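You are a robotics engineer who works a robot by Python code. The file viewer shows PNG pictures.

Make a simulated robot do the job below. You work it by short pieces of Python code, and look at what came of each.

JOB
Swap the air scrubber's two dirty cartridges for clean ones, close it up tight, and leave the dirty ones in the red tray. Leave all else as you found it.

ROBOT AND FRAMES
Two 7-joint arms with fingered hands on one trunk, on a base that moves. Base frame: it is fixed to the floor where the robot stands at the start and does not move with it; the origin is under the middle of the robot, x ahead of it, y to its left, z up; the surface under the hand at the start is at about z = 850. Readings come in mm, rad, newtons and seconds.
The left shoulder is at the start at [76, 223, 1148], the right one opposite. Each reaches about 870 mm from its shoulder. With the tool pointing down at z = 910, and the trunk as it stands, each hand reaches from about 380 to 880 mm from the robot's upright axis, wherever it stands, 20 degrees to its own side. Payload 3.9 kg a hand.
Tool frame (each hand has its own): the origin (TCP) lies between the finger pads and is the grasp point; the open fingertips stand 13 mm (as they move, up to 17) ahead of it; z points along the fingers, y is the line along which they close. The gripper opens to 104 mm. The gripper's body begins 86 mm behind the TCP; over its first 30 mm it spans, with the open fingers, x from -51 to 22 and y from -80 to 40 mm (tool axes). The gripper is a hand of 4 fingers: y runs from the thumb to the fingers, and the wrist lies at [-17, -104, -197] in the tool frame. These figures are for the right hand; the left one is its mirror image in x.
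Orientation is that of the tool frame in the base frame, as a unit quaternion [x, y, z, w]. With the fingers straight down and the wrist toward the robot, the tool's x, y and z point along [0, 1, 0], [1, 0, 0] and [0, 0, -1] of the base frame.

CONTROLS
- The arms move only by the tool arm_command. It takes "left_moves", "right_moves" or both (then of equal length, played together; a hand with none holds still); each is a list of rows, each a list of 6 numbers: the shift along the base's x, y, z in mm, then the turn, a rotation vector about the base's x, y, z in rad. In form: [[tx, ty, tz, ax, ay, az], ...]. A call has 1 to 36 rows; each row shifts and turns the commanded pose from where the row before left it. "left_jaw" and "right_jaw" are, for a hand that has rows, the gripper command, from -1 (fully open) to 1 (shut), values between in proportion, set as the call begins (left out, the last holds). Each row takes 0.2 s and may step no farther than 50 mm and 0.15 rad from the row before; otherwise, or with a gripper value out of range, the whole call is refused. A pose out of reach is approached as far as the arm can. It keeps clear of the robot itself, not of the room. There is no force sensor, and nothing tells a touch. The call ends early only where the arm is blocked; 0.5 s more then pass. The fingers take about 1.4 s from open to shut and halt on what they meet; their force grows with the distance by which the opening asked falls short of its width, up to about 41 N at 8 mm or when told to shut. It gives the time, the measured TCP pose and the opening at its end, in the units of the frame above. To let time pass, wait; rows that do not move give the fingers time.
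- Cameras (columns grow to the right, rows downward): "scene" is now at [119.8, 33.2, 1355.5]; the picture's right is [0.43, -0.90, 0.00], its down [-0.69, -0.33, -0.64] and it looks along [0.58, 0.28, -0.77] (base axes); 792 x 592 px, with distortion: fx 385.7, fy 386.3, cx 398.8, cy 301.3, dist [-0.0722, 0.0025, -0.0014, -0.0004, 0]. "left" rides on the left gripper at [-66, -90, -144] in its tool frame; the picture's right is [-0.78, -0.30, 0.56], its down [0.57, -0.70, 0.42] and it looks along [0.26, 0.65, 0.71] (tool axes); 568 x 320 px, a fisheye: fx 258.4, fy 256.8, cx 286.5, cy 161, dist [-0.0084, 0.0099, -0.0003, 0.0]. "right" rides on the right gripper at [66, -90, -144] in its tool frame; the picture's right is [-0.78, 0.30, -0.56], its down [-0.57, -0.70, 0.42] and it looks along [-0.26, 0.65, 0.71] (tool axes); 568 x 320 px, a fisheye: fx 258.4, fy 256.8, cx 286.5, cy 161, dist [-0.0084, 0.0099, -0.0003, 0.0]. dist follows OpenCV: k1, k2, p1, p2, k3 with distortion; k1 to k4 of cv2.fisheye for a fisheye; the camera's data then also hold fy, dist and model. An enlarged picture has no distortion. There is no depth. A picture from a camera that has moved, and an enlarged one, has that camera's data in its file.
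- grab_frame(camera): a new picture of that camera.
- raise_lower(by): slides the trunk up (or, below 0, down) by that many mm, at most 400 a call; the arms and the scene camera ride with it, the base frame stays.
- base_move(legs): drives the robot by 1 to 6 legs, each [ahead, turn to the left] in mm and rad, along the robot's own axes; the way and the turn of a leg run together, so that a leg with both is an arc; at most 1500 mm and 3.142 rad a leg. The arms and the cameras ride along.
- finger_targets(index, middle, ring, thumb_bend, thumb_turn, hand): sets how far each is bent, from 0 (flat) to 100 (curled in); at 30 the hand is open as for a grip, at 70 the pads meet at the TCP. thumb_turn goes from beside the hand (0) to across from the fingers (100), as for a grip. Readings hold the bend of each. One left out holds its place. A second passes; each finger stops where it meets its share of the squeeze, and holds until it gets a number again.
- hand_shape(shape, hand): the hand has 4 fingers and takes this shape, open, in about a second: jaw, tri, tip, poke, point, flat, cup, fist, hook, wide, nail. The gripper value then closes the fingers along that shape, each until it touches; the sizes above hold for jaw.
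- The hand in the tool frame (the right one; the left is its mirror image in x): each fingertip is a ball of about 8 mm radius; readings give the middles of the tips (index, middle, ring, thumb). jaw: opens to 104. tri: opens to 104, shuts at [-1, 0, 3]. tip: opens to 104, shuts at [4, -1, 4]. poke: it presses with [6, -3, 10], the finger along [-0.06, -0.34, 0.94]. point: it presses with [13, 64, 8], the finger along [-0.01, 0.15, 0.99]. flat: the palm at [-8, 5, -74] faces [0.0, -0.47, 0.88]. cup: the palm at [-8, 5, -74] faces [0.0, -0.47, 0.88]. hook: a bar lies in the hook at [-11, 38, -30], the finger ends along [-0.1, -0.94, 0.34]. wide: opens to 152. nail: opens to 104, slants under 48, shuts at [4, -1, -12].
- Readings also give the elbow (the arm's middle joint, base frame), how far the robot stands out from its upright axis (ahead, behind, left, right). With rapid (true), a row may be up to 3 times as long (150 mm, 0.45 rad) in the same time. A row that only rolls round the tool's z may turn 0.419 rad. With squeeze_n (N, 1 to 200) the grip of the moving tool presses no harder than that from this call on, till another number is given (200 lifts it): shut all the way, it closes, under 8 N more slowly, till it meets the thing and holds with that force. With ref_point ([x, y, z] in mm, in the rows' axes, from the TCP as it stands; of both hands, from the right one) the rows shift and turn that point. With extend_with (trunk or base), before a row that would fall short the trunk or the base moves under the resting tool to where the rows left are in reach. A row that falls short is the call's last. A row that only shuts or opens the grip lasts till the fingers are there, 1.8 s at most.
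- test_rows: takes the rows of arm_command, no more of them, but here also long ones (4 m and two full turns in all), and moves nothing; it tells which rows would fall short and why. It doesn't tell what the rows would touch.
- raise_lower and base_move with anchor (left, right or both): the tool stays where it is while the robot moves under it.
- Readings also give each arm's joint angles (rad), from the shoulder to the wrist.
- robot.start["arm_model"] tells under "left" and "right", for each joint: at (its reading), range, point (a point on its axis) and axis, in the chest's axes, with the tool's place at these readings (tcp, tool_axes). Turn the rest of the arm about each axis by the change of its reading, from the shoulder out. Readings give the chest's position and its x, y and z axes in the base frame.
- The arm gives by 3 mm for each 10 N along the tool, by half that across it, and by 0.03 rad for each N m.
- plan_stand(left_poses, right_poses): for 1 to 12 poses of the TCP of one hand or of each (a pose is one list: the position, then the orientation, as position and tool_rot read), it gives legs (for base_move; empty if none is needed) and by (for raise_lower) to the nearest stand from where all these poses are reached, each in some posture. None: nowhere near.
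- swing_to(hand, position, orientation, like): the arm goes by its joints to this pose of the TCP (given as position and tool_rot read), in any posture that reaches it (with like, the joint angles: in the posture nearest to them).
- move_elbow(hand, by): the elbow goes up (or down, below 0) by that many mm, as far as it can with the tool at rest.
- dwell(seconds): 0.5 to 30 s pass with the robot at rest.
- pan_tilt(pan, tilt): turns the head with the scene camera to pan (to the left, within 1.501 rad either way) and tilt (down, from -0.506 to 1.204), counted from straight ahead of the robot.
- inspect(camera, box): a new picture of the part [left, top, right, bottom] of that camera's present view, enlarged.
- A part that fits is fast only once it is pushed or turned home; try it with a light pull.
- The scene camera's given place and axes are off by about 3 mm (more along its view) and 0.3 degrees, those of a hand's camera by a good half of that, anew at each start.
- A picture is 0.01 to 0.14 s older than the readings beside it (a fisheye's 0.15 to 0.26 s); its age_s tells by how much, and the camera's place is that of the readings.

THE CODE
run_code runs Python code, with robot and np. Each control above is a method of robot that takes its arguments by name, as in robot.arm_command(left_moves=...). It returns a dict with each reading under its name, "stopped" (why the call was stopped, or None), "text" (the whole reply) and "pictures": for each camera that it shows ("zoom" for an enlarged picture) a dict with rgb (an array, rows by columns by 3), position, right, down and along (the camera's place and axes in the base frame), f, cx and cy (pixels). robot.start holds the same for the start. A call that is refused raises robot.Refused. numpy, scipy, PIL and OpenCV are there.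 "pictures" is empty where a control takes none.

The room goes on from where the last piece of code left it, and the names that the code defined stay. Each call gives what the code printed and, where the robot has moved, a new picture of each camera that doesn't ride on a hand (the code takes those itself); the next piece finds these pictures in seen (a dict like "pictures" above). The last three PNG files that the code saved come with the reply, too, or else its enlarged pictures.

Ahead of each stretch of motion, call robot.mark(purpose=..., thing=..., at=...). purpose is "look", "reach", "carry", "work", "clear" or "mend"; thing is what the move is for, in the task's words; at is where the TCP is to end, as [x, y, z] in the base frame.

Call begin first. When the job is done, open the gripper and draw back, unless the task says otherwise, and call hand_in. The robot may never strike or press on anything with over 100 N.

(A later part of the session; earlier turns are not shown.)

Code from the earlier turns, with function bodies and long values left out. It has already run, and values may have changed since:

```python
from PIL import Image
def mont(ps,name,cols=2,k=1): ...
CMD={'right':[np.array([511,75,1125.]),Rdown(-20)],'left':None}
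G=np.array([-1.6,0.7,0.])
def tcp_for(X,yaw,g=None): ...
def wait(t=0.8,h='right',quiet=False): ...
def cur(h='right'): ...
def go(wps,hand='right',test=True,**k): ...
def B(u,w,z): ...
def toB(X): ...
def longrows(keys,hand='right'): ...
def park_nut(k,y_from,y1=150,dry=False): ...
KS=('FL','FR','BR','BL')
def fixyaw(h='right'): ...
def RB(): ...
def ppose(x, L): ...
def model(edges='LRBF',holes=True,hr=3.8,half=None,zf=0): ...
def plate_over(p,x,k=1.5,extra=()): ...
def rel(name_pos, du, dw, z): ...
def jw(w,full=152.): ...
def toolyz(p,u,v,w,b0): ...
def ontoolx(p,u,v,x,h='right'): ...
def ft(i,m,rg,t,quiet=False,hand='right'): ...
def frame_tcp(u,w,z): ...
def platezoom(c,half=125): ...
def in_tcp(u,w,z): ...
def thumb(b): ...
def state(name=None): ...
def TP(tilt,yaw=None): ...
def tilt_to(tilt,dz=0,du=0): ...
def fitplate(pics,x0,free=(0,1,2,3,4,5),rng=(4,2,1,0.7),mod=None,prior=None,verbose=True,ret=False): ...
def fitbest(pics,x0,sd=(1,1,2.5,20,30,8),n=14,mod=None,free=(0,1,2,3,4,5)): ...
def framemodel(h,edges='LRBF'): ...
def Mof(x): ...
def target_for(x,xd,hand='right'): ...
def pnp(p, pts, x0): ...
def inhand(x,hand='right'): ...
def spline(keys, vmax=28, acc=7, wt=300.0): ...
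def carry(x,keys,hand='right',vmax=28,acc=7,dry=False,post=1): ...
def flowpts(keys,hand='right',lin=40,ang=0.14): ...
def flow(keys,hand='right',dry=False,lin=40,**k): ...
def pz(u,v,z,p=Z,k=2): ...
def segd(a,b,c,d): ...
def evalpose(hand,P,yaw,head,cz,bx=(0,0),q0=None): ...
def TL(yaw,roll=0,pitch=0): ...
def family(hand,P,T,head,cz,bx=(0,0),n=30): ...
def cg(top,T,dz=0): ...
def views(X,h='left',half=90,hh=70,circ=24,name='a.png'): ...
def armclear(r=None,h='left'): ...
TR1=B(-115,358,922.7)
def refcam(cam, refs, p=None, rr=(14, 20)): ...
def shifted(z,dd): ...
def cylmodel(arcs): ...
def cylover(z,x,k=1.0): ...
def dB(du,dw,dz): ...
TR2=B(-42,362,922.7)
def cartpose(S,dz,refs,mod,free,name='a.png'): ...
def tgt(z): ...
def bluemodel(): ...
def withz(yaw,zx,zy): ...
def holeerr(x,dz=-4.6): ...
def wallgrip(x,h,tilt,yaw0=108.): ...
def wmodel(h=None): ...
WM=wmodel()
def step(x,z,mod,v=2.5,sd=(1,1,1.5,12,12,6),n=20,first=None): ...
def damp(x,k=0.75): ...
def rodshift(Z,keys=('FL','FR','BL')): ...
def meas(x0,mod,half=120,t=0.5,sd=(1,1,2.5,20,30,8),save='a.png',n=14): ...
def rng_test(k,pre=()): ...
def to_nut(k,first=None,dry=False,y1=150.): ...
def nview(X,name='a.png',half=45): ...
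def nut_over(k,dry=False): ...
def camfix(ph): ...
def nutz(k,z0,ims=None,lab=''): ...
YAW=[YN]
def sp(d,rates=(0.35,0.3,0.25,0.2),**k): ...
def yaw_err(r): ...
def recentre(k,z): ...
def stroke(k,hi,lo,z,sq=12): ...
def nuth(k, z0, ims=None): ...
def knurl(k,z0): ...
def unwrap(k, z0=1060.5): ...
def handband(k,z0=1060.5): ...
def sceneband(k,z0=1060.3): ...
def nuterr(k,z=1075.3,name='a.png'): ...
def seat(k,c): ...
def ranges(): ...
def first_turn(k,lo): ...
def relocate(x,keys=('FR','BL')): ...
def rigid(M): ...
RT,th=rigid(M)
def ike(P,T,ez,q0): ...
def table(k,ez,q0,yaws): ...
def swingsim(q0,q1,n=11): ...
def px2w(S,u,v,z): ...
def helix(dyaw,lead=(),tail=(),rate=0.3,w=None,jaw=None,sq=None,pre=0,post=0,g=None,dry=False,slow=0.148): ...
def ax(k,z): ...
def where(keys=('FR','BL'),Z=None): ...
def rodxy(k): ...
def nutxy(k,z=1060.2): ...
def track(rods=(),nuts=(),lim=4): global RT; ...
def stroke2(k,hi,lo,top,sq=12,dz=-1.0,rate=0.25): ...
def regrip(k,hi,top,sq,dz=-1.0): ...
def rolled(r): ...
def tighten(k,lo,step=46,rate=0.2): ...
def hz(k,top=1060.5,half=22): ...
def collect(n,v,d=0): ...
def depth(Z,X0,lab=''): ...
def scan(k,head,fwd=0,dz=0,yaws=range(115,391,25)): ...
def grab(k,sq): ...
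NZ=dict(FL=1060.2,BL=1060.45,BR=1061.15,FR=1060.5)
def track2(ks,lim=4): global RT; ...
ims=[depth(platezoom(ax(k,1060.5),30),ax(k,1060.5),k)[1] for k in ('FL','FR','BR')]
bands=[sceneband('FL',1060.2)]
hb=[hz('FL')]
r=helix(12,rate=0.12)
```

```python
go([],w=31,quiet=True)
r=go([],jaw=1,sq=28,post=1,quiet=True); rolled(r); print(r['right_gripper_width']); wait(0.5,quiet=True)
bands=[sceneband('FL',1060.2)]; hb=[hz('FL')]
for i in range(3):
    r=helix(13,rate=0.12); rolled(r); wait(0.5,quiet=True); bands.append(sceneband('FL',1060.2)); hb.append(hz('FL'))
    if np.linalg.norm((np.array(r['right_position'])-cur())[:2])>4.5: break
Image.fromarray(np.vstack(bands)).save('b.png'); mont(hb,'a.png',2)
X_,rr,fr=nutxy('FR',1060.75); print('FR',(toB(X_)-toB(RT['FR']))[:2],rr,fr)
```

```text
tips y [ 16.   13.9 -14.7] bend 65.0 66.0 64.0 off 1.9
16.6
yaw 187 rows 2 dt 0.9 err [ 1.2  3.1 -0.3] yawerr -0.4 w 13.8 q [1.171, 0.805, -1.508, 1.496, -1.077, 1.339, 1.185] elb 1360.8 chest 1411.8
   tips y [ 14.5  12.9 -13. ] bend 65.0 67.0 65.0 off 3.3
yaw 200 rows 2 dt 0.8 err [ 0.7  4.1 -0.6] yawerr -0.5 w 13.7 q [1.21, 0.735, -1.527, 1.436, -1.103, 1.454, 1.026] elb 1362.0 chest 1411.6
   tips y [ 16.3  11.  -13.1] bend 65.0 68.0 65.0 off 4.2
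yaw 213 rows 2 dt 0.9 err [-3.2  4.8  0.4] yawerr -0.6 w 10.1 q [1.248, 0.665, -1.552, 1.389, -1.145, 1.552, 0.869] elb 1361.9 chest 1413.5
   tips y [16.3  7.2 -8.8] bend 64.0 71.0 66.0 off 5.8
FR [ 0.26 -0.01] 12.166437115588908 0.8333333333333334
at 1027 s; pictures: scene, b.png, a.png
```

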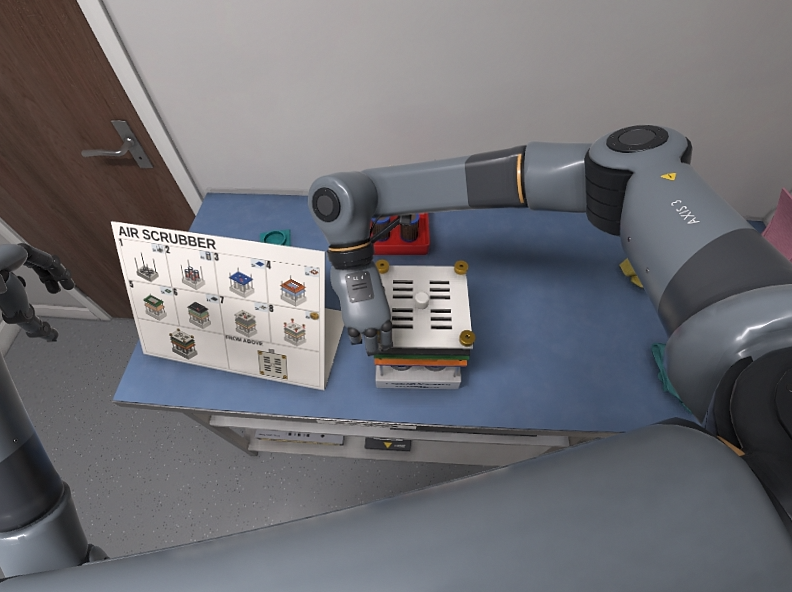

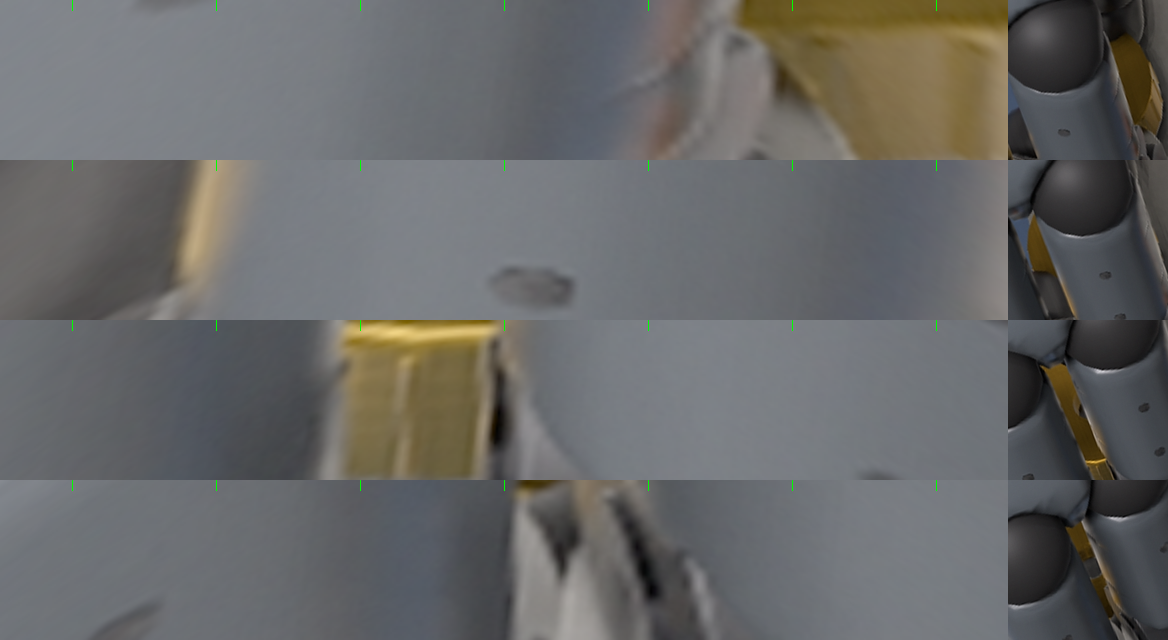

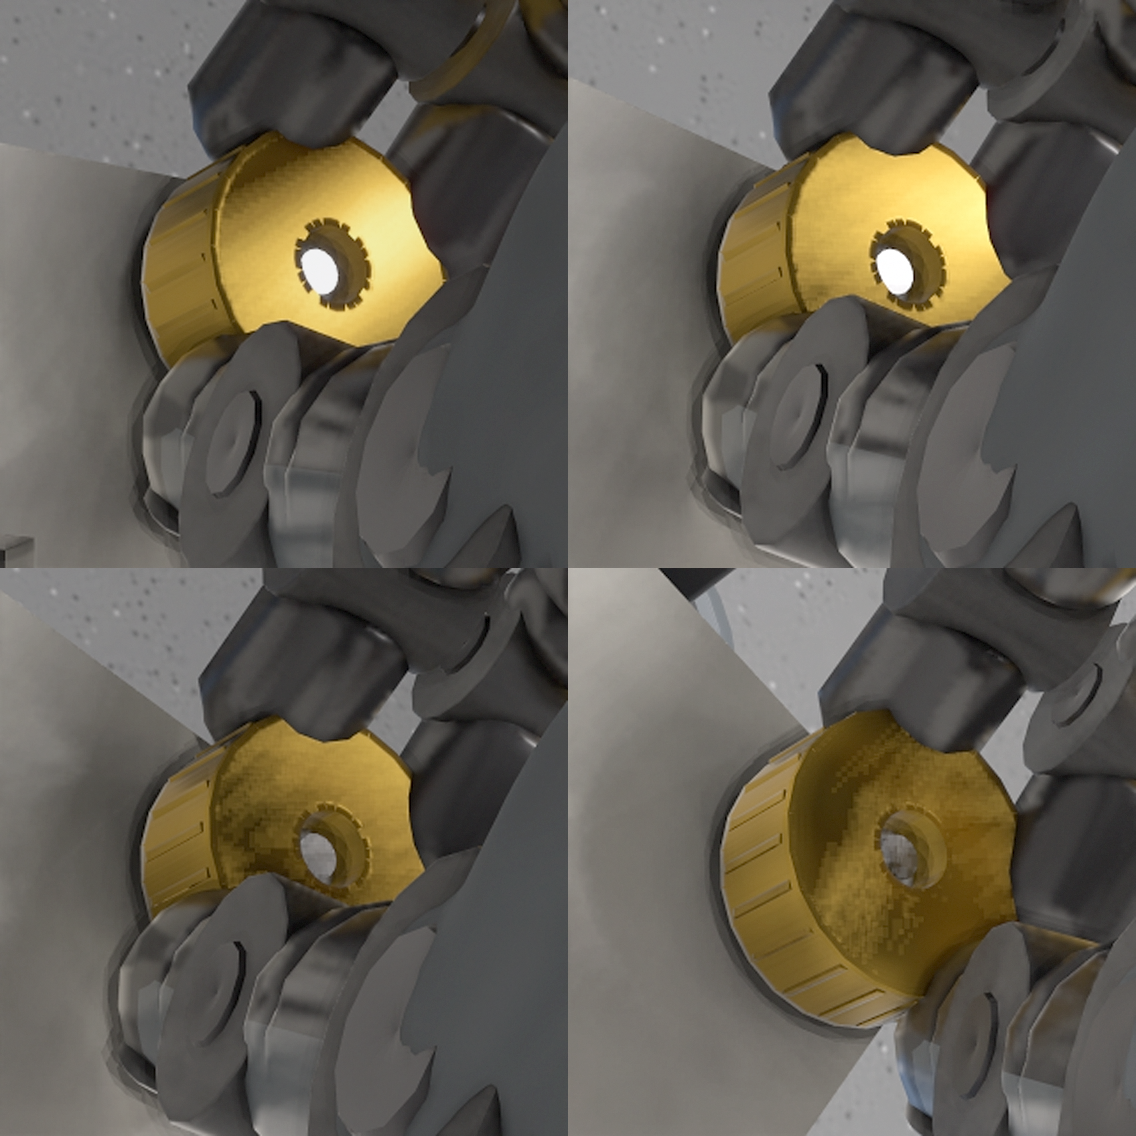

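```python
P=cur(); Pb=tcp_for(ax('BR',1080),320)
keys=[(P+[0,0,15],None,15),(P+dB(10,12,38),228,28),(Pb+dB(-22,-26,18),300),(Pb,320,14)]
print(flow(keys,dry=True))
robot.mark(purpose='clear',thing='front left nut',at=[float(v) for v in P+dB(10,12,38)])
go([],w=38,quiet=True)
robot.mark(purpose='reach',thing='back right nut',at=[float(v) for v in tcp_for(ax('BR',1059.8),390)])
r=flow(keys,w=36); YAW[0]=320.; wait(0.5,quiet=True)
NZ['FR']=1060.75; track2(('FL','FR'))
for k in ('FL','FR'): depth(platezoom(ax(k,1060.5),30),ax(k,1060.5),k)
```

```text
(15, 'every row is in reach')
t 1031.8 stop None pos [549.8, 85.0, 1080.2] yaw -40.20 zax [-4.7 -8.8] w 36.5 tips [[8.4, 25.6, 4.1], [-11.1, 24.3, 3.8], [-29.8, -7.5, -54.2], [0.9, -26.5, 2.7]] q [1.548, 0.998, -1.817, 1.744, -1.951, 1.518, -0.75] elb [482.2, -143.3, 1464.5] chest [0.3, -0.7, 1409.7]
 nut FL [ 0.23 -0.11] r 12.14 inl 0.82; nut FR [0.27 0.01] r 12.18 inl 0.84;
rot deg 5.42 res [[0.01, -0.02], [-0.01, 0.02]] centre [   8.54   31.68 1057.3 ]
FL rod tip below hole edge 2.34 tan 0.53 inl 1.00 score 64
FR rod tip below hole edge 2.94 tan 0.56 inl 1.00 score 44
at 1032 s; pictures: scene, 2239_zoom.png, 2241_zoom.png, 2243_zoom.png
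```

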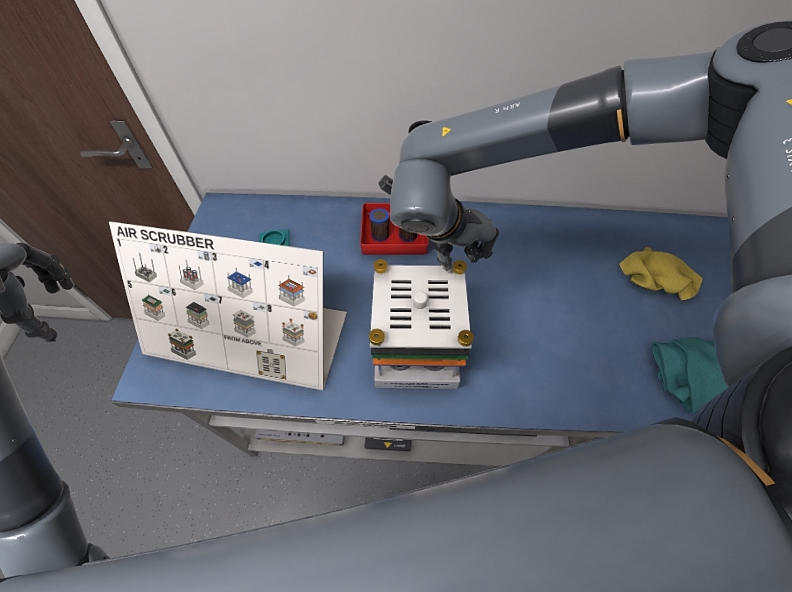

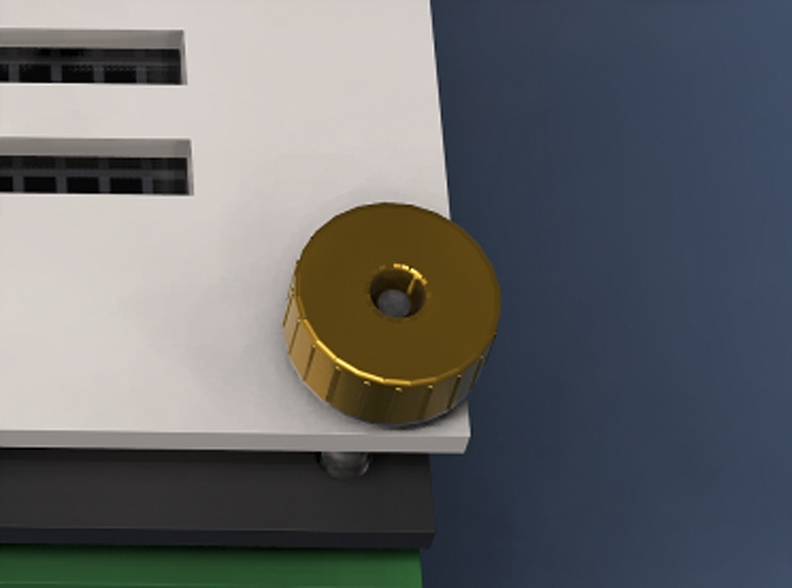

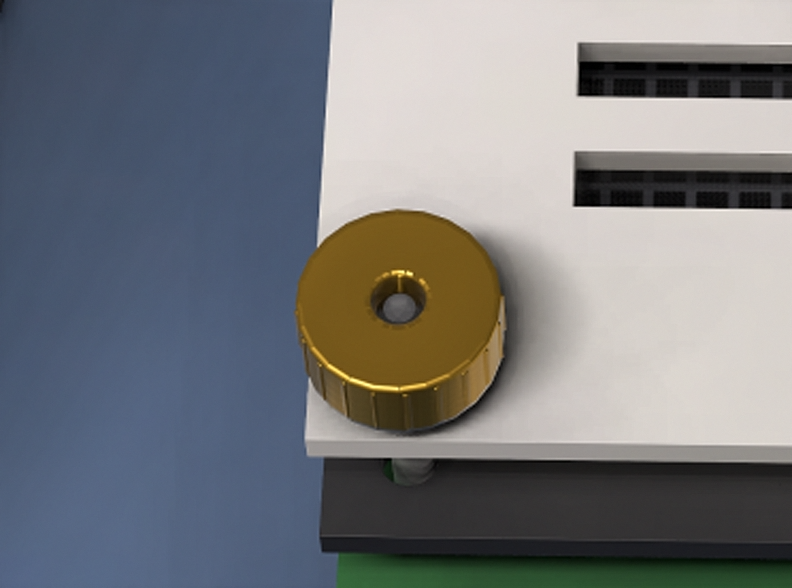

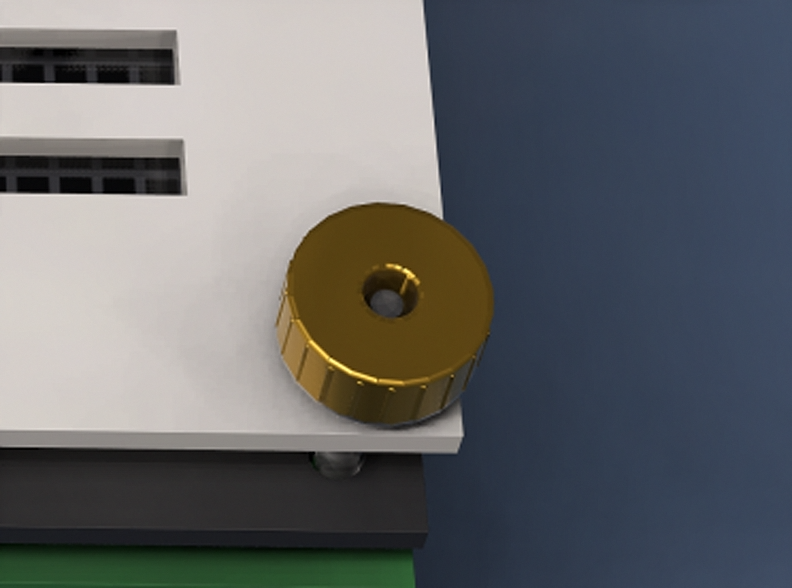

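```python
helix(385-YAW[0],tail=[ax('BR',1073),ax('BR',1066),ax('BR',1061.5),ax('BR',1059.9)],rate=0.3)
robot.mark(purpose='work',thing='back right nut, tightening',at=[float(v) for v in tcp_for(ax('BR',1059.9),115)])
grab('BR',19); wait(0.5,quiet=True); hb=[hz('BR')]
for i in range(9):
    r=helix(-30,rate=0.27); hit=rolled(r)
    if i==0 or hit: wait(0.5,quiet=True); hb.append(hz('BR'))
    if hit: print('rolled'); break
mont(hb,'a.png',3); track2(('FL','FR'))
```

```text
yaw 385 rows 6 dt 1.7 err [1.  0.7 1.6] yawerr -0.2 w 36.5 q [1.613, 1.285, -2.007, 2.023, -2.389, 0.827, -1.491] elb 1494.4 chest 1411.3
 grip 17.5 [ 14.1  15.5 -19.5] [65.0, 64.0, 96.0, 62.0, 100.0]
yaw 355 rows 2 dt 0.9 err [1.1 1.  0.4] yawerr -0.1 w 14.6 q [1.548, 1.14, -1.892, 1.946, -2.251, 1.208, -1.103] elb 1476.0 chest 1411.3
   tips y [ 13.   15.5 -18.8] bend 66.0 64.0 63.0 off 1.5
yaw 325 rows 2 dt 0.8 err [0.1 1.7 1.7] yawerr -0.4 w 14.0 q [1.511, 0.988, -1.824, 1.749, -2.018, 1.471, -0.785] elb 1456.5 chest 1411.0
   tips y [ 13.   15.5 -17.3] bend 66.0 64.0 63.0 off 1.7
yaw 295 rows 2 dt 0.8 err [0.4 1.5 1.1] yawerr -0.3 w 14.5 q [1.44, 0.887, -1.744, 1.511, -1.796, 1.655, -0.501] elb 1429.7 chest 1411.0
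   tips y [ 13.   15.5 -16.8] bend 66.0 64.0 63.0 off 1.5
yaw 265 rows 2 dt 0.9 err [ 3.8 -0.8  1. ] yawerr -0.5 w 15.0 q [1.363, 0.826, -1.669, 1.272, -1.581, 1.77, -0.213] elb 1408.8 chest 1410.4
   tips y [ 10.9  16.6 -15.7] bend 69.0 64.0 64.0 off 3.9
rolled
 nut FL [-0.14  0.03] r 12.14 inl 0.79; nut FR [-0.04 -0.01] r 12.16 inl 0.83;
rot deg 5.40 res [[0.02, -0.05], [-0.02, 0.05]] centre [   8.48   31.69 1057.3 ]
at 1040 s; pictures: scene, a.png
```

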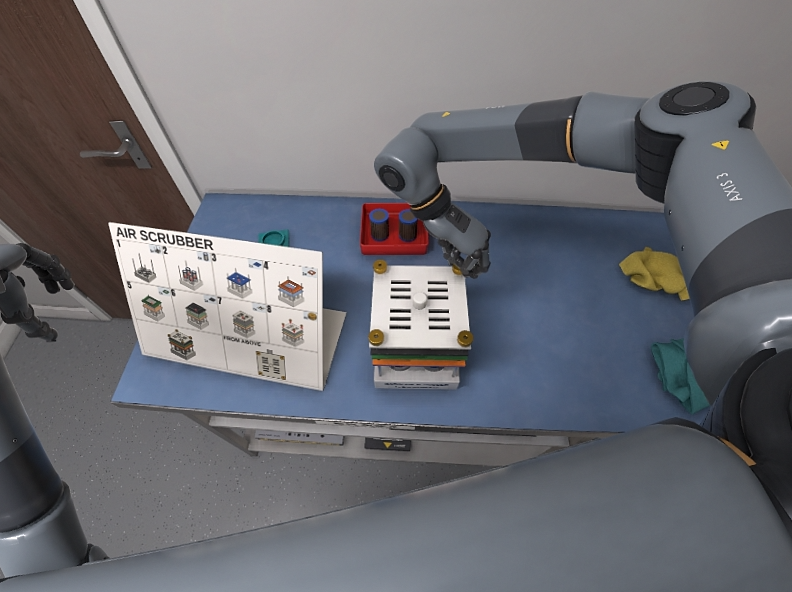

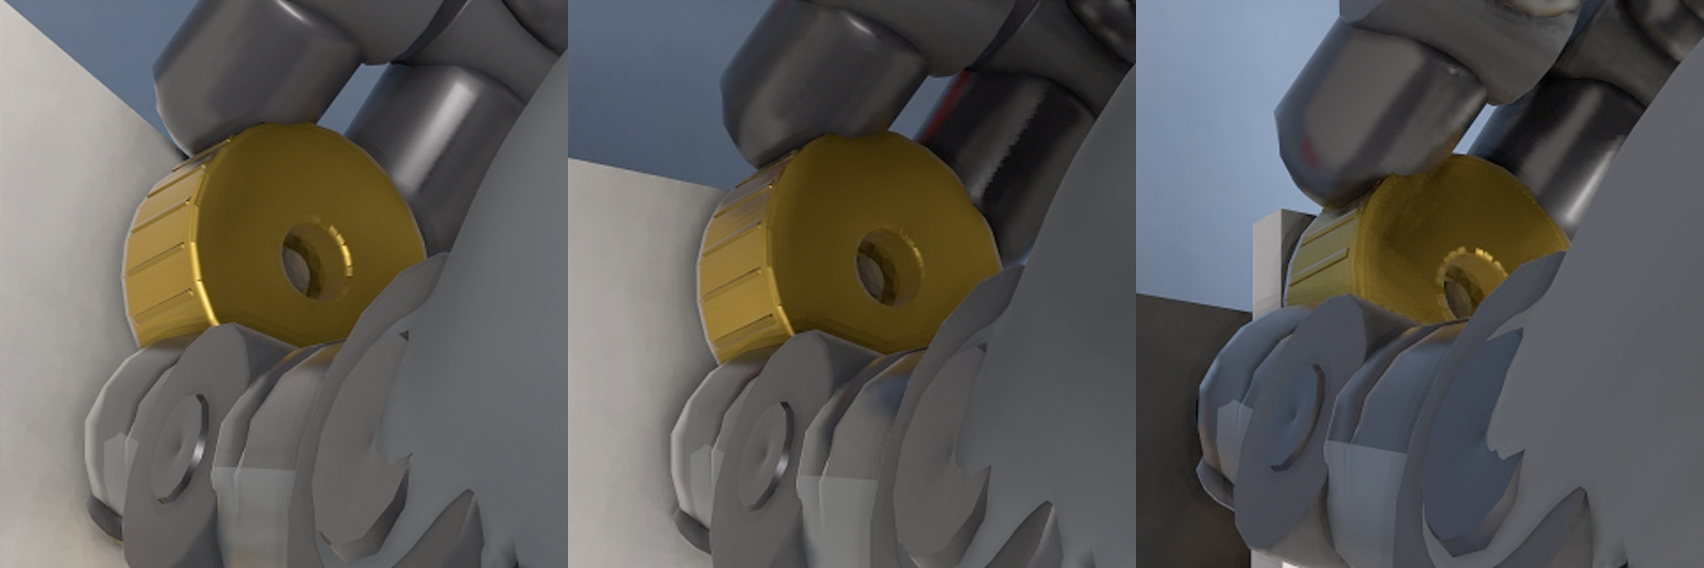

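```python
def hop(k,yaw,top,label,frm):
    P=cur(); Pe=tcp_for(ax(k,top-1.2),yaw); d=(Pe-P); d[2]=0; u=d/np.linalg.norm(d); y0=YAW[0]
    diag=np.linalg.norm(d)>170; h=1097 if diag else 1088
    keys=[(P+[0,0,15],None,15),(np.r_[(P+u*18)[:2],h],y0+(yaw-y0)*0.15,28),(np.r_[(Pe-u*20)[:2],h],y0+(yaw-y0)*0.85),(Pe+[0,0,17],yaw,20),(Pe,yaw,7)]
    print(flow(keys,dry=True))
    robot.mark(purpose='clear',thing=frm,at=[float(v) for v in keys[1][0]])
    go([],w=37,quiet=True)
    robot.mark(purpose='reach',thing=label,at=[float(v) for v in Pe])
    r=flow(keys,post=1,quiet=True); YAW[0]=float(yaw); print('at',k,(np.array(r['right_position'])-cur()).round(1),r['right_joint angles']); wait(0.5,quiet=True); return r
def gauges(ks=KS):
    ims=[]
    for k in ks:
        try: ims.append(depth(platezoom(ax(k,1060.5),30),ax(k,1060.5),k)[1])
        except Exception: print(k,'hidden')
    mont(ims,'d.png',4)
def snug(k,label,n=7,sq=19,step=30):
    robot.mark(purpose='work',thing=label+', tightening',at=[float(v) for v in cur()])
    grab(k,sq); y0=YAW[0]
    for i in range(n):
        r=helix(-step,rate=0.27)
        if rolled(r): print('rolled after',y0-YAW[0]); return True
    return False
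hop('BL',300,1060.45,'back left nut','back right nut'); gauges(('FL','FR','BR'))
snug('BL','back left nut',n=6); wait(0.5,quiet=True); track2(('FL','FR'))
```

```text
(11, 'every row is in reach')
at BL [0.9 1.4 0.5] [1.482, 0.456, -1.689, 1.14, -1.758, 1.723, -0.546]
FL rod tip below hole edge 2.29 tan 0.53 inl 1.00 score 48
FR rod tip below hole edge 3.00 tan 0.56 inl 1.00 score 46
BR rod tip below hole edge 3.36 tan 0.81 inl 1.00 score 25
 grip 16.0 [ 15.   17.8 -16.1] [65.0, 63.0, 97.0, 63.0, 100.0]
yaw 270 rows 2 dt 0.9 err [1.6 1.6 1. ] yawerr -0.3 w 15.5 q [1.41, 0.37, -1.611, 0.853, -1.595, 1.85, -0.264] elb 1377.8 chest 1412.1
   tips y [ 14.   17.8 -16. ] bend 66.0 63.0 64.0 off 2.3
yaw 240 rows 2 dt 0.9 err [2.9 1.4 0.8] yawerr -0.0 w 15.6 q [1.339, 0.337, -1.511, 0.639, -1.44, 1.899, 0.058] elb 1358.9 chest 1411.5
   tips y [ 13.7  17.8 -16. ] bend 67.0 63.0 63.0 off 3.3
rolled after 60.0
 nut FL [0.13 0.01] r 12.13 inl 0.77; nut FR [0.26 0.01] r 12.18 inl 0.82;
rot deg 5.40 res [[0.02, -0.06], [-0.02, 0.06]] centre [   8.67   31.7  1057.3 ]
at 1048 s; pictures: scene
```

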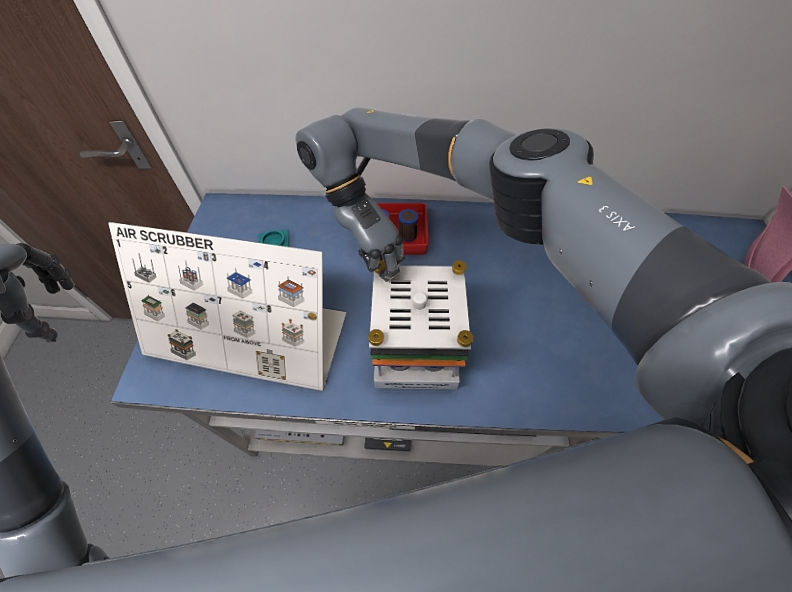

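```python
def rolled(r):
    tp=np.array(r['right_fingertips']); b=r['right_bend']; e=np.linalg.norm((np.array(r['right_position'])-cur())[:2])
    print('   tips y',tp[[0,1,3],1],'bend',b[0],b[1],b[3],'off %.1f'%e)
    return (b[0]-b[1]>=5 and e>2.5) or b[0]>=70 or e>4.5
for i in range(4):
    r=helix(-28,rate=0.25)
    if rolled(r): print('rolled'); break
wait(0.5,quiet=True); track2(('FL','FR')); gauges()
```

```text
yaw 212 rows 2 dt 0.9 err [ 2.4 -3.2  0.7] yawerr -0.3 w 12.8 q [1.262, 0.389, -1.403, 0.606, -1.302, 1.85, 0.45] elb 1344.9 chest 1410.9
   tips y [ 7.9 14.9 -9.3] bend 71.0 65.0 66.0 off 4.0
rolled
 nut FL [-0.16 -0.07] r 12.14 inl 0.80; nut FR [-0.09 -0.01] r 12.17 inl 0.82;
rot deg 5.42 res [[0.01, -0.04], [-0.01, 0.04]] centre [   8.52   31.66 1057.3 ]
FL rod tip below hole edge 2.40 tan 0.53 inl 1.00 score 65
FR rod tip below hole edge 2.96 tan 0.55 inl 1.00 score 40
BR rod tip below hole edge 3.36 tan 0.81 inl 1.00 score 26
BL rod tip below hole edge 3.19 tan 0.79 inl 1.00 score 1
at 1050 s; pictures: scene
```

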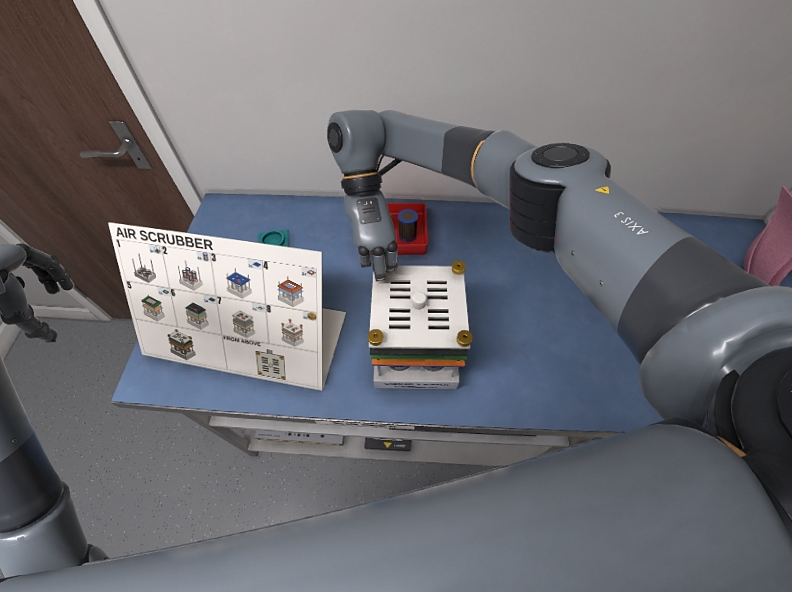

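```python
G_old=G.copy(); G=np.array([1.2,0.7,0.])
def rolled(r):
    tp=np.array(r['right_fingertips']); b=r['right_bend']; ev=CMD['right'][1].T@(np.array(r['right_position'])-cur()); e=np.linalg.norm(ev[:2])
    print('   tips y',tp[[0,1,3],1],'x',tp[[0,1,3],0],'bend',b[0],b[1],b[3],'off',ev[:2].round(1))
    return (abs(b[0]-b[1])>=6 and e>2.5) or max(b[0],b[1])>=71 or e>4.8
def grab(k,sq):
    r=go([],jaw=1,sq=sq,post=1,quiet=True); w0=r['right_gripper_width']; tp=np.array(r['right_fingertips'])
    print(' grip',w0,tp[[0,1,3],1],r['right_bend'])
    if not(11<w0<23) or abs(tp[0,1]-tp[1,1])>7: raise RuntimeError('odd grip')
hop('BR',310,1060.9,'back right nut','back left nut'); gauges(('FL','FR','BL'))
snug('BR','back right nut',n=7,sq=20,step=28); wait(0.5,quiet=True); track2(('FL','FR'))
```

```text
(17, 'every row is in reach')
at BR [0.  0.9 0. ] [1.52, 0.934, -1.834, 1.649, -1.871, 1.546, -0.623]
FL rod tip below hole edge 2.35 tan 0.53 inl 1.00 score 63
FR rod tip below hole edge 2.96 tan 0.56 inl 1.00 score 45
BL rod tip below hole edge 2.68 tan 0.79 inl 1.00 score 39
 grip 16.6 [ 15.7  12.9 -17.8] [64.0, 66.0, 97.0, 63.0, 100.0]
yaw 282 rows 2 dt 0.9 err [-0.   0.4  0. ] yawerr -0.3 w 14.0 q [1.45, 0.855, -1.765, 1.419, -1.658, 1.686, -0.374] elb 1426.5 chest 1407.2
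   tips y [ 15.3  12.4 -17.1] x [  8.2 -11.4  -2.8] bend 64.0 66.0 62.0 off [ 0.1 -0.4]
yaw 254 rows 2 dt 1.0 err [-0.1 -0.3  0.2] yawerr -0.1 w 13.7 q [1.372, 0.819, -1.696, 1.218, -1.457, 1.765, -0.093] elb 1403.8 chest 1407.9
   tips y [ 16.   12.2 -17.6] x [  8.  -10.7  -2.4] bend 64.0 67.0 62.0 off [0.  0.3]
yaw 226 rows 2 dt 0.9 err [ 0.9 -1.   1.1] yawerr -0.0 w 13.9 q [1.293, 0.824, -1.625, 1.077, -1.265, 1.777, 0.216] elb 1385.7 chest 1408.0
   tips y [ 14.9  13.9 -16.9] x [  8.2 -11.3  -0.2] bend 64.0 66.0 62.0 off [1.3 0. ]
yaw 198 rows 2 dt 0.8 err [2.1 1.1 2. ] yawerr -0.2 w 10.6 q [1.223, 0.897, -1.576, 1.061, -1.066, 1.665, 0.562] elb 1378.9 chest 1409.1
   tips y [ 13.6   7.7 -10.7] x [  7.3 -10.8   0.8] bend 65.0 70.0 65.0 off [-0.4 -2.3]
yaw 170 rows 2 dt 0.9 err [2.4 4.5 1.7] yawerr -0.1 w 4.9 q [1.129, 1.016, -1.499, 1.147, -0.918, 1.475, 0.915] elb 1375.7 chest 1408.5
   tips y [ 15.6  -1.1 -10.3] x [  7.6 -11.1  -2.7] bend 63.0 74.0 66.0 off [-4.9 -1.6]
rolled after 140.0
 nut FL [-0.31  0.21] r 12.15 inl 0.83; nut FR [-0.2  -0.08] r 12.17 inl 0.83;
rot deg 5.30 res [[0.01, -0.04], [-0.01, 0.04]] centre [   8.42   31.74 1057.3 ]
at 1062 s; pictures: scene
```

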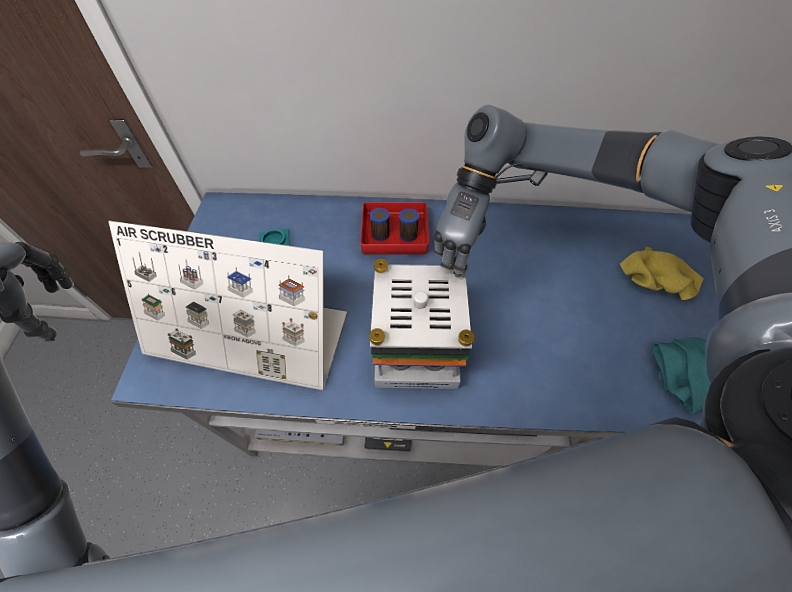

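```python
G=np.array([0.0,0.7,0.])
hop('FR',232,1060.6,'front right nut','back right nut'); gauges(('FL','BL','BR')); track2(('FL','BL'))
```

```text
(14, 'every row is in reach')
at FR [ 0.6  1.8 -0.6] [1.232, 1.042, -1.613, 1.721, -1.319, 1.635, 0.534]
FL rod tip below hole edge 2.35 tan 0.53 inl 1.00 score 66
BL rod tip below hole edge 2.70 tan 0.79 inl 1.00 score 40
BR rod tip below hole edge 0.70 tan 0.82 inl 1.00 score 2
 nut FL [-0.03  0.02] r 12.13 inl 0.79; nut BL [-0.14 -0.01] r 12.21 inl 0.77;
rot deg 5.35 res [[-0.01, -0.0], [0.01, 0.0]] centre [   8.33   31.8  1057.3 ]
at 1067 s; pictures: scene
```

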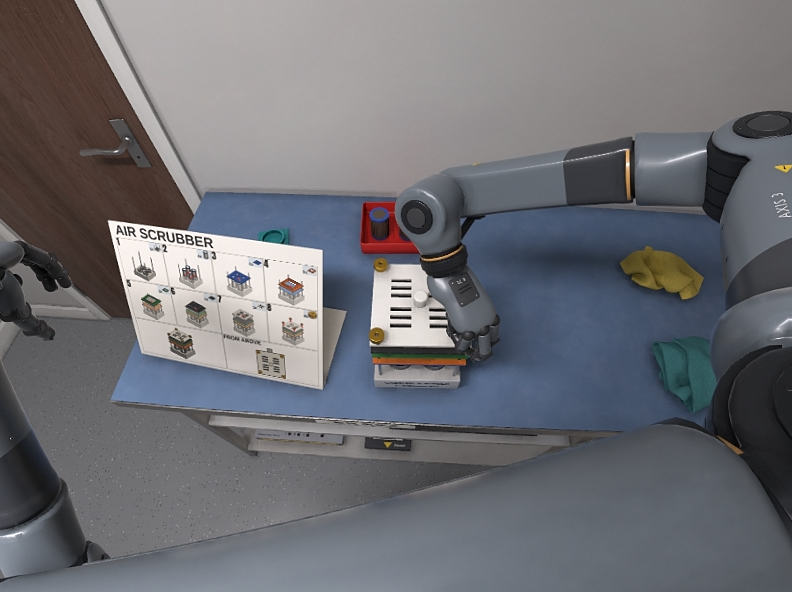

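```python
def rolled(r):
    tp=np.array(r['right_fingertips']); b=r['right_bend']; ev=CMD['right'][1].T@(np.array(r['right_position'])-cur()); e=np.linalg.norm(ev[:2])
    print('   tips y',tp[[0,1,3],1],'x',tp[[0,1,3],0],'bend',b[0],b[1],b[3],'off',ev[:2].round(1))
    return (abs(b[0]-b[1])>=6 and e>2.5) or max(b[0],b[1])>=70 or e>4.8 or r['right_gripper_width']<10
snug('FR','front right nut',n=5,sq=20,step=24); wait(0.5,quiet=True); track2(('FL','BL')); gauges()
```

```text
grip 12.9 [ 18.2  12.7 -14.9] [62.0, 66.0, 95.0, 65.0, 100.0]
yaw 208 rows 2 dt 1.0 err [ 1.1  1.8 -1.2] yawerr -0.5 w 11.0 q [1.155, 1.131, -1.566, 1.709, -1.18, 1.511, 0.778] elb 1394.6 chest 1407.1
   tips y [ 13.8  10.4 -12.2] x [ 8.2 -9.5 -0.3] bend 66.0 69.0 67.0 off [-1.  -1.8]
yaw 184 rows 2 dt 0.9 err [ 2.7  1.4 -0.3] yawerr -0.5 w 8.7 q [1.075, 1.244, -1.525, 1.751, -1.066, 1.337, 1.018] elb 1396.3 chest 1407.2
   tips y [ 15.   10.4 -11.7] x [ 8.5 -9.5  0.7] bend 66.0 69.0 67.0 off [-1.2 -2.8]
rolled after 48.0
 nut FL [ 0.04 -0.02] r 12.15 inl 0.81; nut BL [ 0.04 -0.04] r 12.19 inl 0.79;
rot deg 5.35 res [[-0.01, -0.0], [0.01, 0.0]] centre [   8.37   31.77 1057.3 ]
FL rod tip below hole edge 2.33 tan 0.53 inl 1.00 score 63
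FR rod tip below hole edge 7.14 tan 0.56 inl 1.00 score 1
BR rod tip below hole edge 2.74 tan 0.81 inl 1.00 score 1
BL rod tip below hole edge 2.69 tan 0.79 inl 1.00 score 42
at 1071 s; pictures: scene
```

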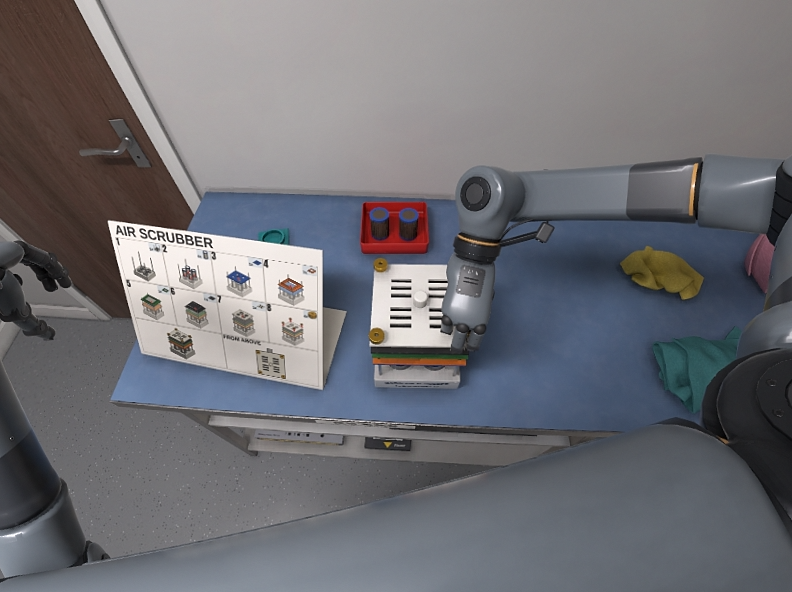

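```python
def rolled(r):
    tp=np.array(r['right_fingertips']); b=r['right_bend']; ev=CMD['right'][1].T@(np.array(r['right_position'])-cur()); e=np.linalg.norm(ev[:2])
    print('   tips y',tp[[0,1,3],1],'x',tp[[0,1,3],0],'bend',b[0],b[1],b[3],'off',ev[:2].round(1))
    return (abs(b[0]-b[1])>=6 and e>2.5) or max(b[0],b[1])>=71 or e>4.8
for i in range(3):
    r=helix(-22,rate=0.2)
    if rolled(r): print('rolled'); break
wait(0.5,quiet=True); track2(('FL','BL')); gauges(); Image.fromarray(hz('FR')).save('h.png')
```

```text
yaw 162 rows 2 dt 1.0 err [ 3.1  1.4 -0.8] yawerr -0.3 w 9.4 q [0.993, 1.37, -1.496, 1.836, -0.991, 1.117, 1.234] elb 1401.5 chest 1407.0
   tips y [ 14.3   7.7 -12.8] x [  8.8 -11.4  -0.5] bend 66.0 70.0 67.0 off [-2.3 -2.5]
yaw 140 rows 2 dt 0.9 err [2.5 0.3 0.3] yawerr -0.7 w 8.8 q [0.939, 1.492, -1.517, 1.941, -0.932, 0.85, 1.449] elb 1419.9 chest 1410.4
   tips y [ 14.3   7.7 -12.8] x [  8.8 -11.4  -0.5] bend 66.0 70.0 67.0 off [-1.8 -1.7]
yaw 118 rows 2 dt 0.8 err [ 2.5 -0.9 -0.2] yawerr -0.5 w 8.4 q [0.895, 1.602, -1.538, 2.065, -0.963, 0.569, 1.737] elb 1437.0 chest 1408.8
   tips y [ 14.3   7.7 -12.8] x [  8.8 -11.4  -0.5] bend 66.0 70.0 67.0 off [-1.8 -2. ]
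 nut FL [-0.03 -0.02] r 12.14 inl 0.81; nut BL [-0.03 -0.07] r 12.18 inl 0.83;
rot deg 5.35 res [[-0.03, -0.01], [0.03, 0.01]] centre [   8.34   31.73 1057.3 ]
FL rod tip below hole edge 2.36 tan 0.53 inl 1.00 score 66
FR rod tip below hole edge 2.80 tan 0.56 inl 1.00 score 27
BR rod tip below hole edge 3.03 tan 0.81 inl 1.00 score 30
BL rod tip below hole edge 2.72 tan 0.79 inl 1.00 score 40
at 1075 s; pictures: scene, h.png
```

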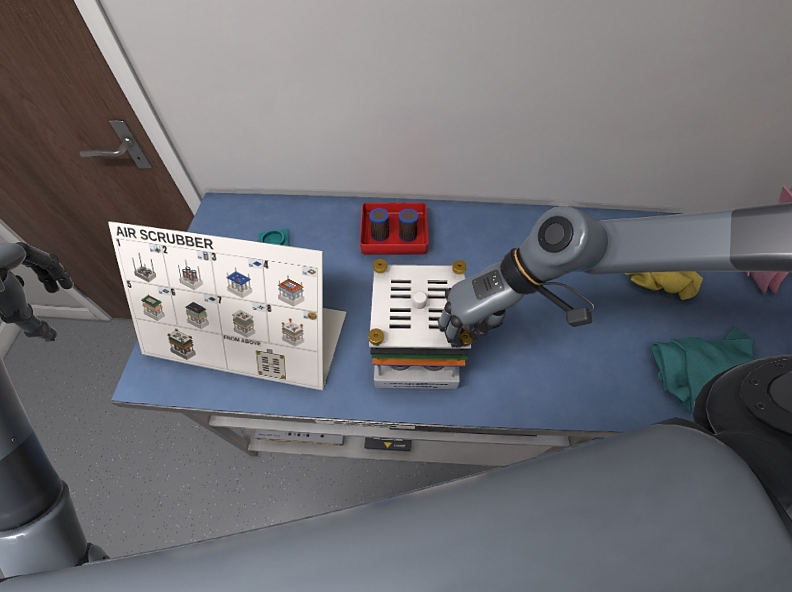

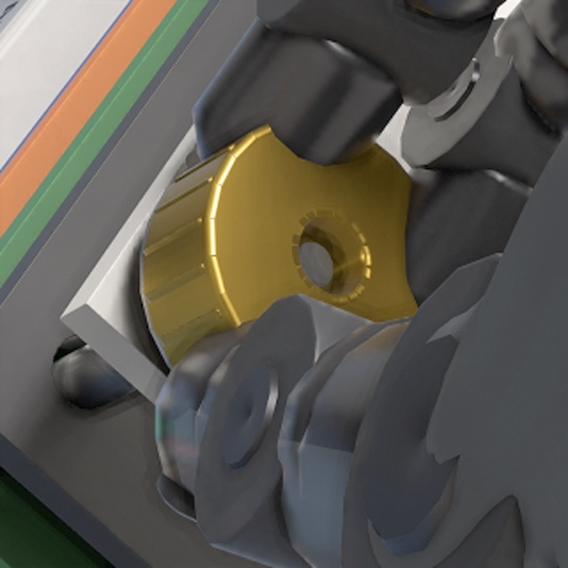

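```python
G=np.array([0.2,0.7,0.])
hop('BR',215,1060.6,'back right nut','front right nut'); gauges(('FL','FR','BL'))
snug('BR','back right nut',n=4,sq=21,step=24); wait(0.5,quiet=True); track2(('FL','FR')); gauges()
```

```text
(17, 'every row is in reach')
at BR [1.9 2.2 0.9] [1.239, 0.848, -1.559, 1.054, -1.213, 1.752, 0.351]
FL rod tip below hole edge 2.32 tan 0.53 inl 1.00 score 64
FR rod tip below hole edge 2.67 tan 0.56 inl 1.00 score 50
BL rod tip below hole edge 2.70 tan 0.79 inl 1.00 score 42
 grip 16.5 [ 17.3  10.7 -11.8] [64.0, 69.0, 99.0, 65.0, 100.0]
yaw 191 rows 2 dt 0.9 err [0.6 5.  0.6] yawerr 0.1 w 9.3 q [1.182, 0.915, -1.522, 1.059, -1.045, 1.644, 0.644] elb 1372.7 chest 1409.6
   tips y [15.9  4.  -9.3] x [  8.7 -11.3  -2.7] bend 63.0 72.0 67.0 off [-4.8 -1.5]
rolled after 24.0
 nut FL [-0.12  0.27] r 12.15 inl 0.80; nut FR [-0.08 -0.31] r 12.17 inl 0.81;
rot deg 5.12 res [[-0.0, 0.0], [0.0, -0.0]] centre [   8.53   31.73 1057.3 ]
FL rod tip below hole edge 2.36 tan 0.53 inl 1.00 score 62
FR rod tip below hole edge 2.71 tan 0.56 inl 1.00 score 50
BR rod tip below hole edge 3.43 tan 0.81 inl 1.00 score 2
BL rod tip below hole edge 2.70 tan 0.79 inl 1.00 score 42
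at 1083 s; pictures: scene
```

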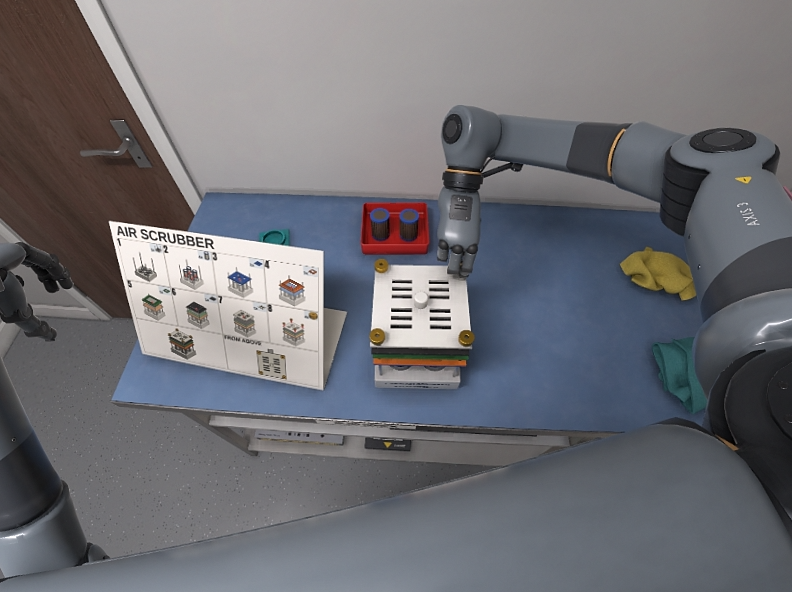

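```python
G=np.array([-1.3,0.7,0.])
robot.mark(purpose='mend',thing='back right nut, centred grip',at=[float(v) for v in tcp_for(ax('BR',1059.4),YAW[0])])
r=go([(tcp_for(ax('BR',1059.4),YAW[0]),None)],w=33,pre=3,post=1,quiet=True); print((np.array(r['right_position'])-cur()).round(1),r['right_gripper_width'])
snug('BR','back right nut',n=3,sq=19,step=25); wait(0.5,quiet=True); track2(('FL','FR')); gauges()
```

```text
[ 0.5  1.5 -0.2] 32.1
 grip 14.3 [ 13.1  15.9 -12.9] [67.0, 65.0, 96.0, 64.0, 100.0]
yaw 166 rows 2 dt 1.0 err [-0.8 -5.6 -0.2] yawerr -0.1 w 10.6 q [1.086, 1.051, -1.456, 1.183, -0.934, 1.449, 0.97] elb 1371.9 chest 1408.8
   tips y [ 4.  16.2 -8. ] x [  7.3 -10.8   2.7] bend 71.0 64.0 67.0 off [ 5.6 -0.6]
rolled after 25.0
 nut FL [ 0.38 -0.09] r 12.15 inl 0.82; nut FR [0.28 0.63] r 12.18 inl 0.82;
rot deg 5.40 res [[-0.01, 0.02], [0.01, -0.02]] centre [   8.5    31.97 1057.3 ]
FL rod tip below hole edge 2.34 tan 0.54 inl 1.00 score 62
FR rod tip below hole edge 2.73 tan 0.56 inl 1.00 score 53
BR rod tip below hole edge 0.28 tan 0.81 inl 1.00 score 0
BL rod tip below hole edge 2.70 tan 0.80 inl 1.00 score 39
at 1089 s; pictures: scene
```

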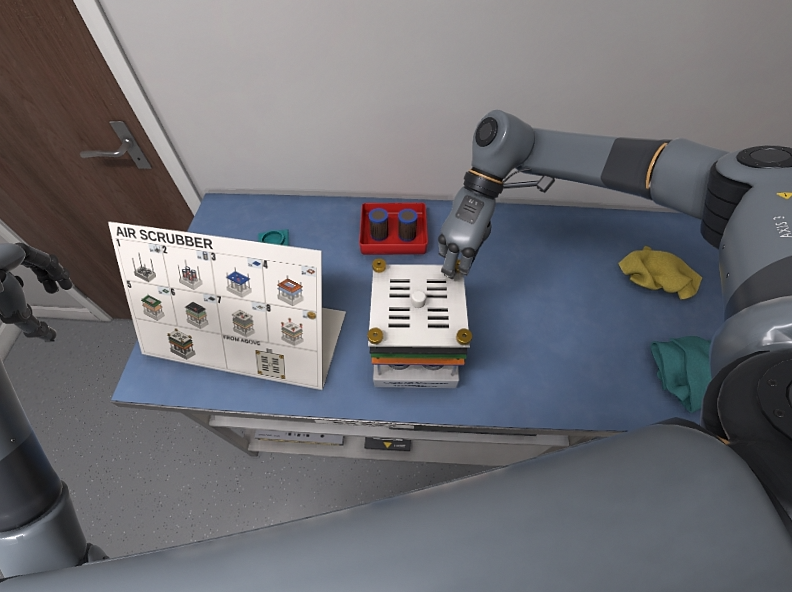

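```python
P=cur(); Pe=B(250,20,1190)
keys=[(P+[0,0,16],None,16),(P+dB(10,-2,50),160,34),(Pe,125)]
print(flow(keys,dry=True))
robot.mark(purpose='clear',thing='air scrubber, closed',at=[float(v) for v in Pe])
go([],w=40,quiet=True)
r=flow(keys,w=70,post=1); YAW[0]=125.; wait(2.0,quiet=True)
NZ['BR']=1060.6; NZ['BL']=1060.3; NZ['FR']=1060.5; track2(KS); gauges()
x=meas(np.r_[8,31,1045.0,3,-2,94.],WM,t=0,save=None)
Z=platezoom(B(8,31,960),150); Image.fromarray((255*(np.asarray(Z['rgb'])/255.)**0.8).astype(np.uint8)).save('z.png')
Z=platezoom((TR1+TR2)/2-[0,0,35],110); Image.fromarray(np.asarray(Z['rgb'])).save('t.png')
```

```text
(9, 'every row is in reach')
t 1093.2 stop None pos [499.1, -107.6, 1190.7] yaw 124.81 zax [ 6.  14.4] w 71.3 tips [[11.3, 43.1, 4.2], [-11.1, 42.3, 4.1], [-30.2, -6.8, -55.0], [0.4, -44.0, 2.6]] q [0.855, 2.066, -1.368, 1.948, -0.559, 1.138, 1.197] elb [321.3, -379.0, 1521.2] chest [1.8, 0.6, 1410.4]
 nut FL [0.14 0.2 ] r 12.16 inl 0.83; nut FR [0.2  0.47] r 12.18 inl 0.79; nut BR [-0.16  0.33] r 12.20 inl 0.86; nut BL [-0.18  0.25] r 12.20 inl 0.76;
rot deg 5.51 res [[-0.01, 0.0], [-0.03, 0.08], [0.1, -0.0], [-0.06, -0.08]] centre [   8.5    32.28 1057.3 ]
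FL rod tip below hole edge 2.35 tan 0.53 inl 1.00 score 65
FR rod tip below hole edge 2.69 tan 0.56 inl 1.00 score 51
BR rod tip below hole edge 2.95 tan 0.81 inl 1.00 score 31
BL rod tip below hole edge 2.73 tan 0.79 inl 1.00 score 42
plate u 7.76 w 31.31 z 1045.19 tiltu 2.5 tiltw -0.1 yaw 96.2 mrad inl 318
at 1095 s; pictures: scene, z.png, t.png
```

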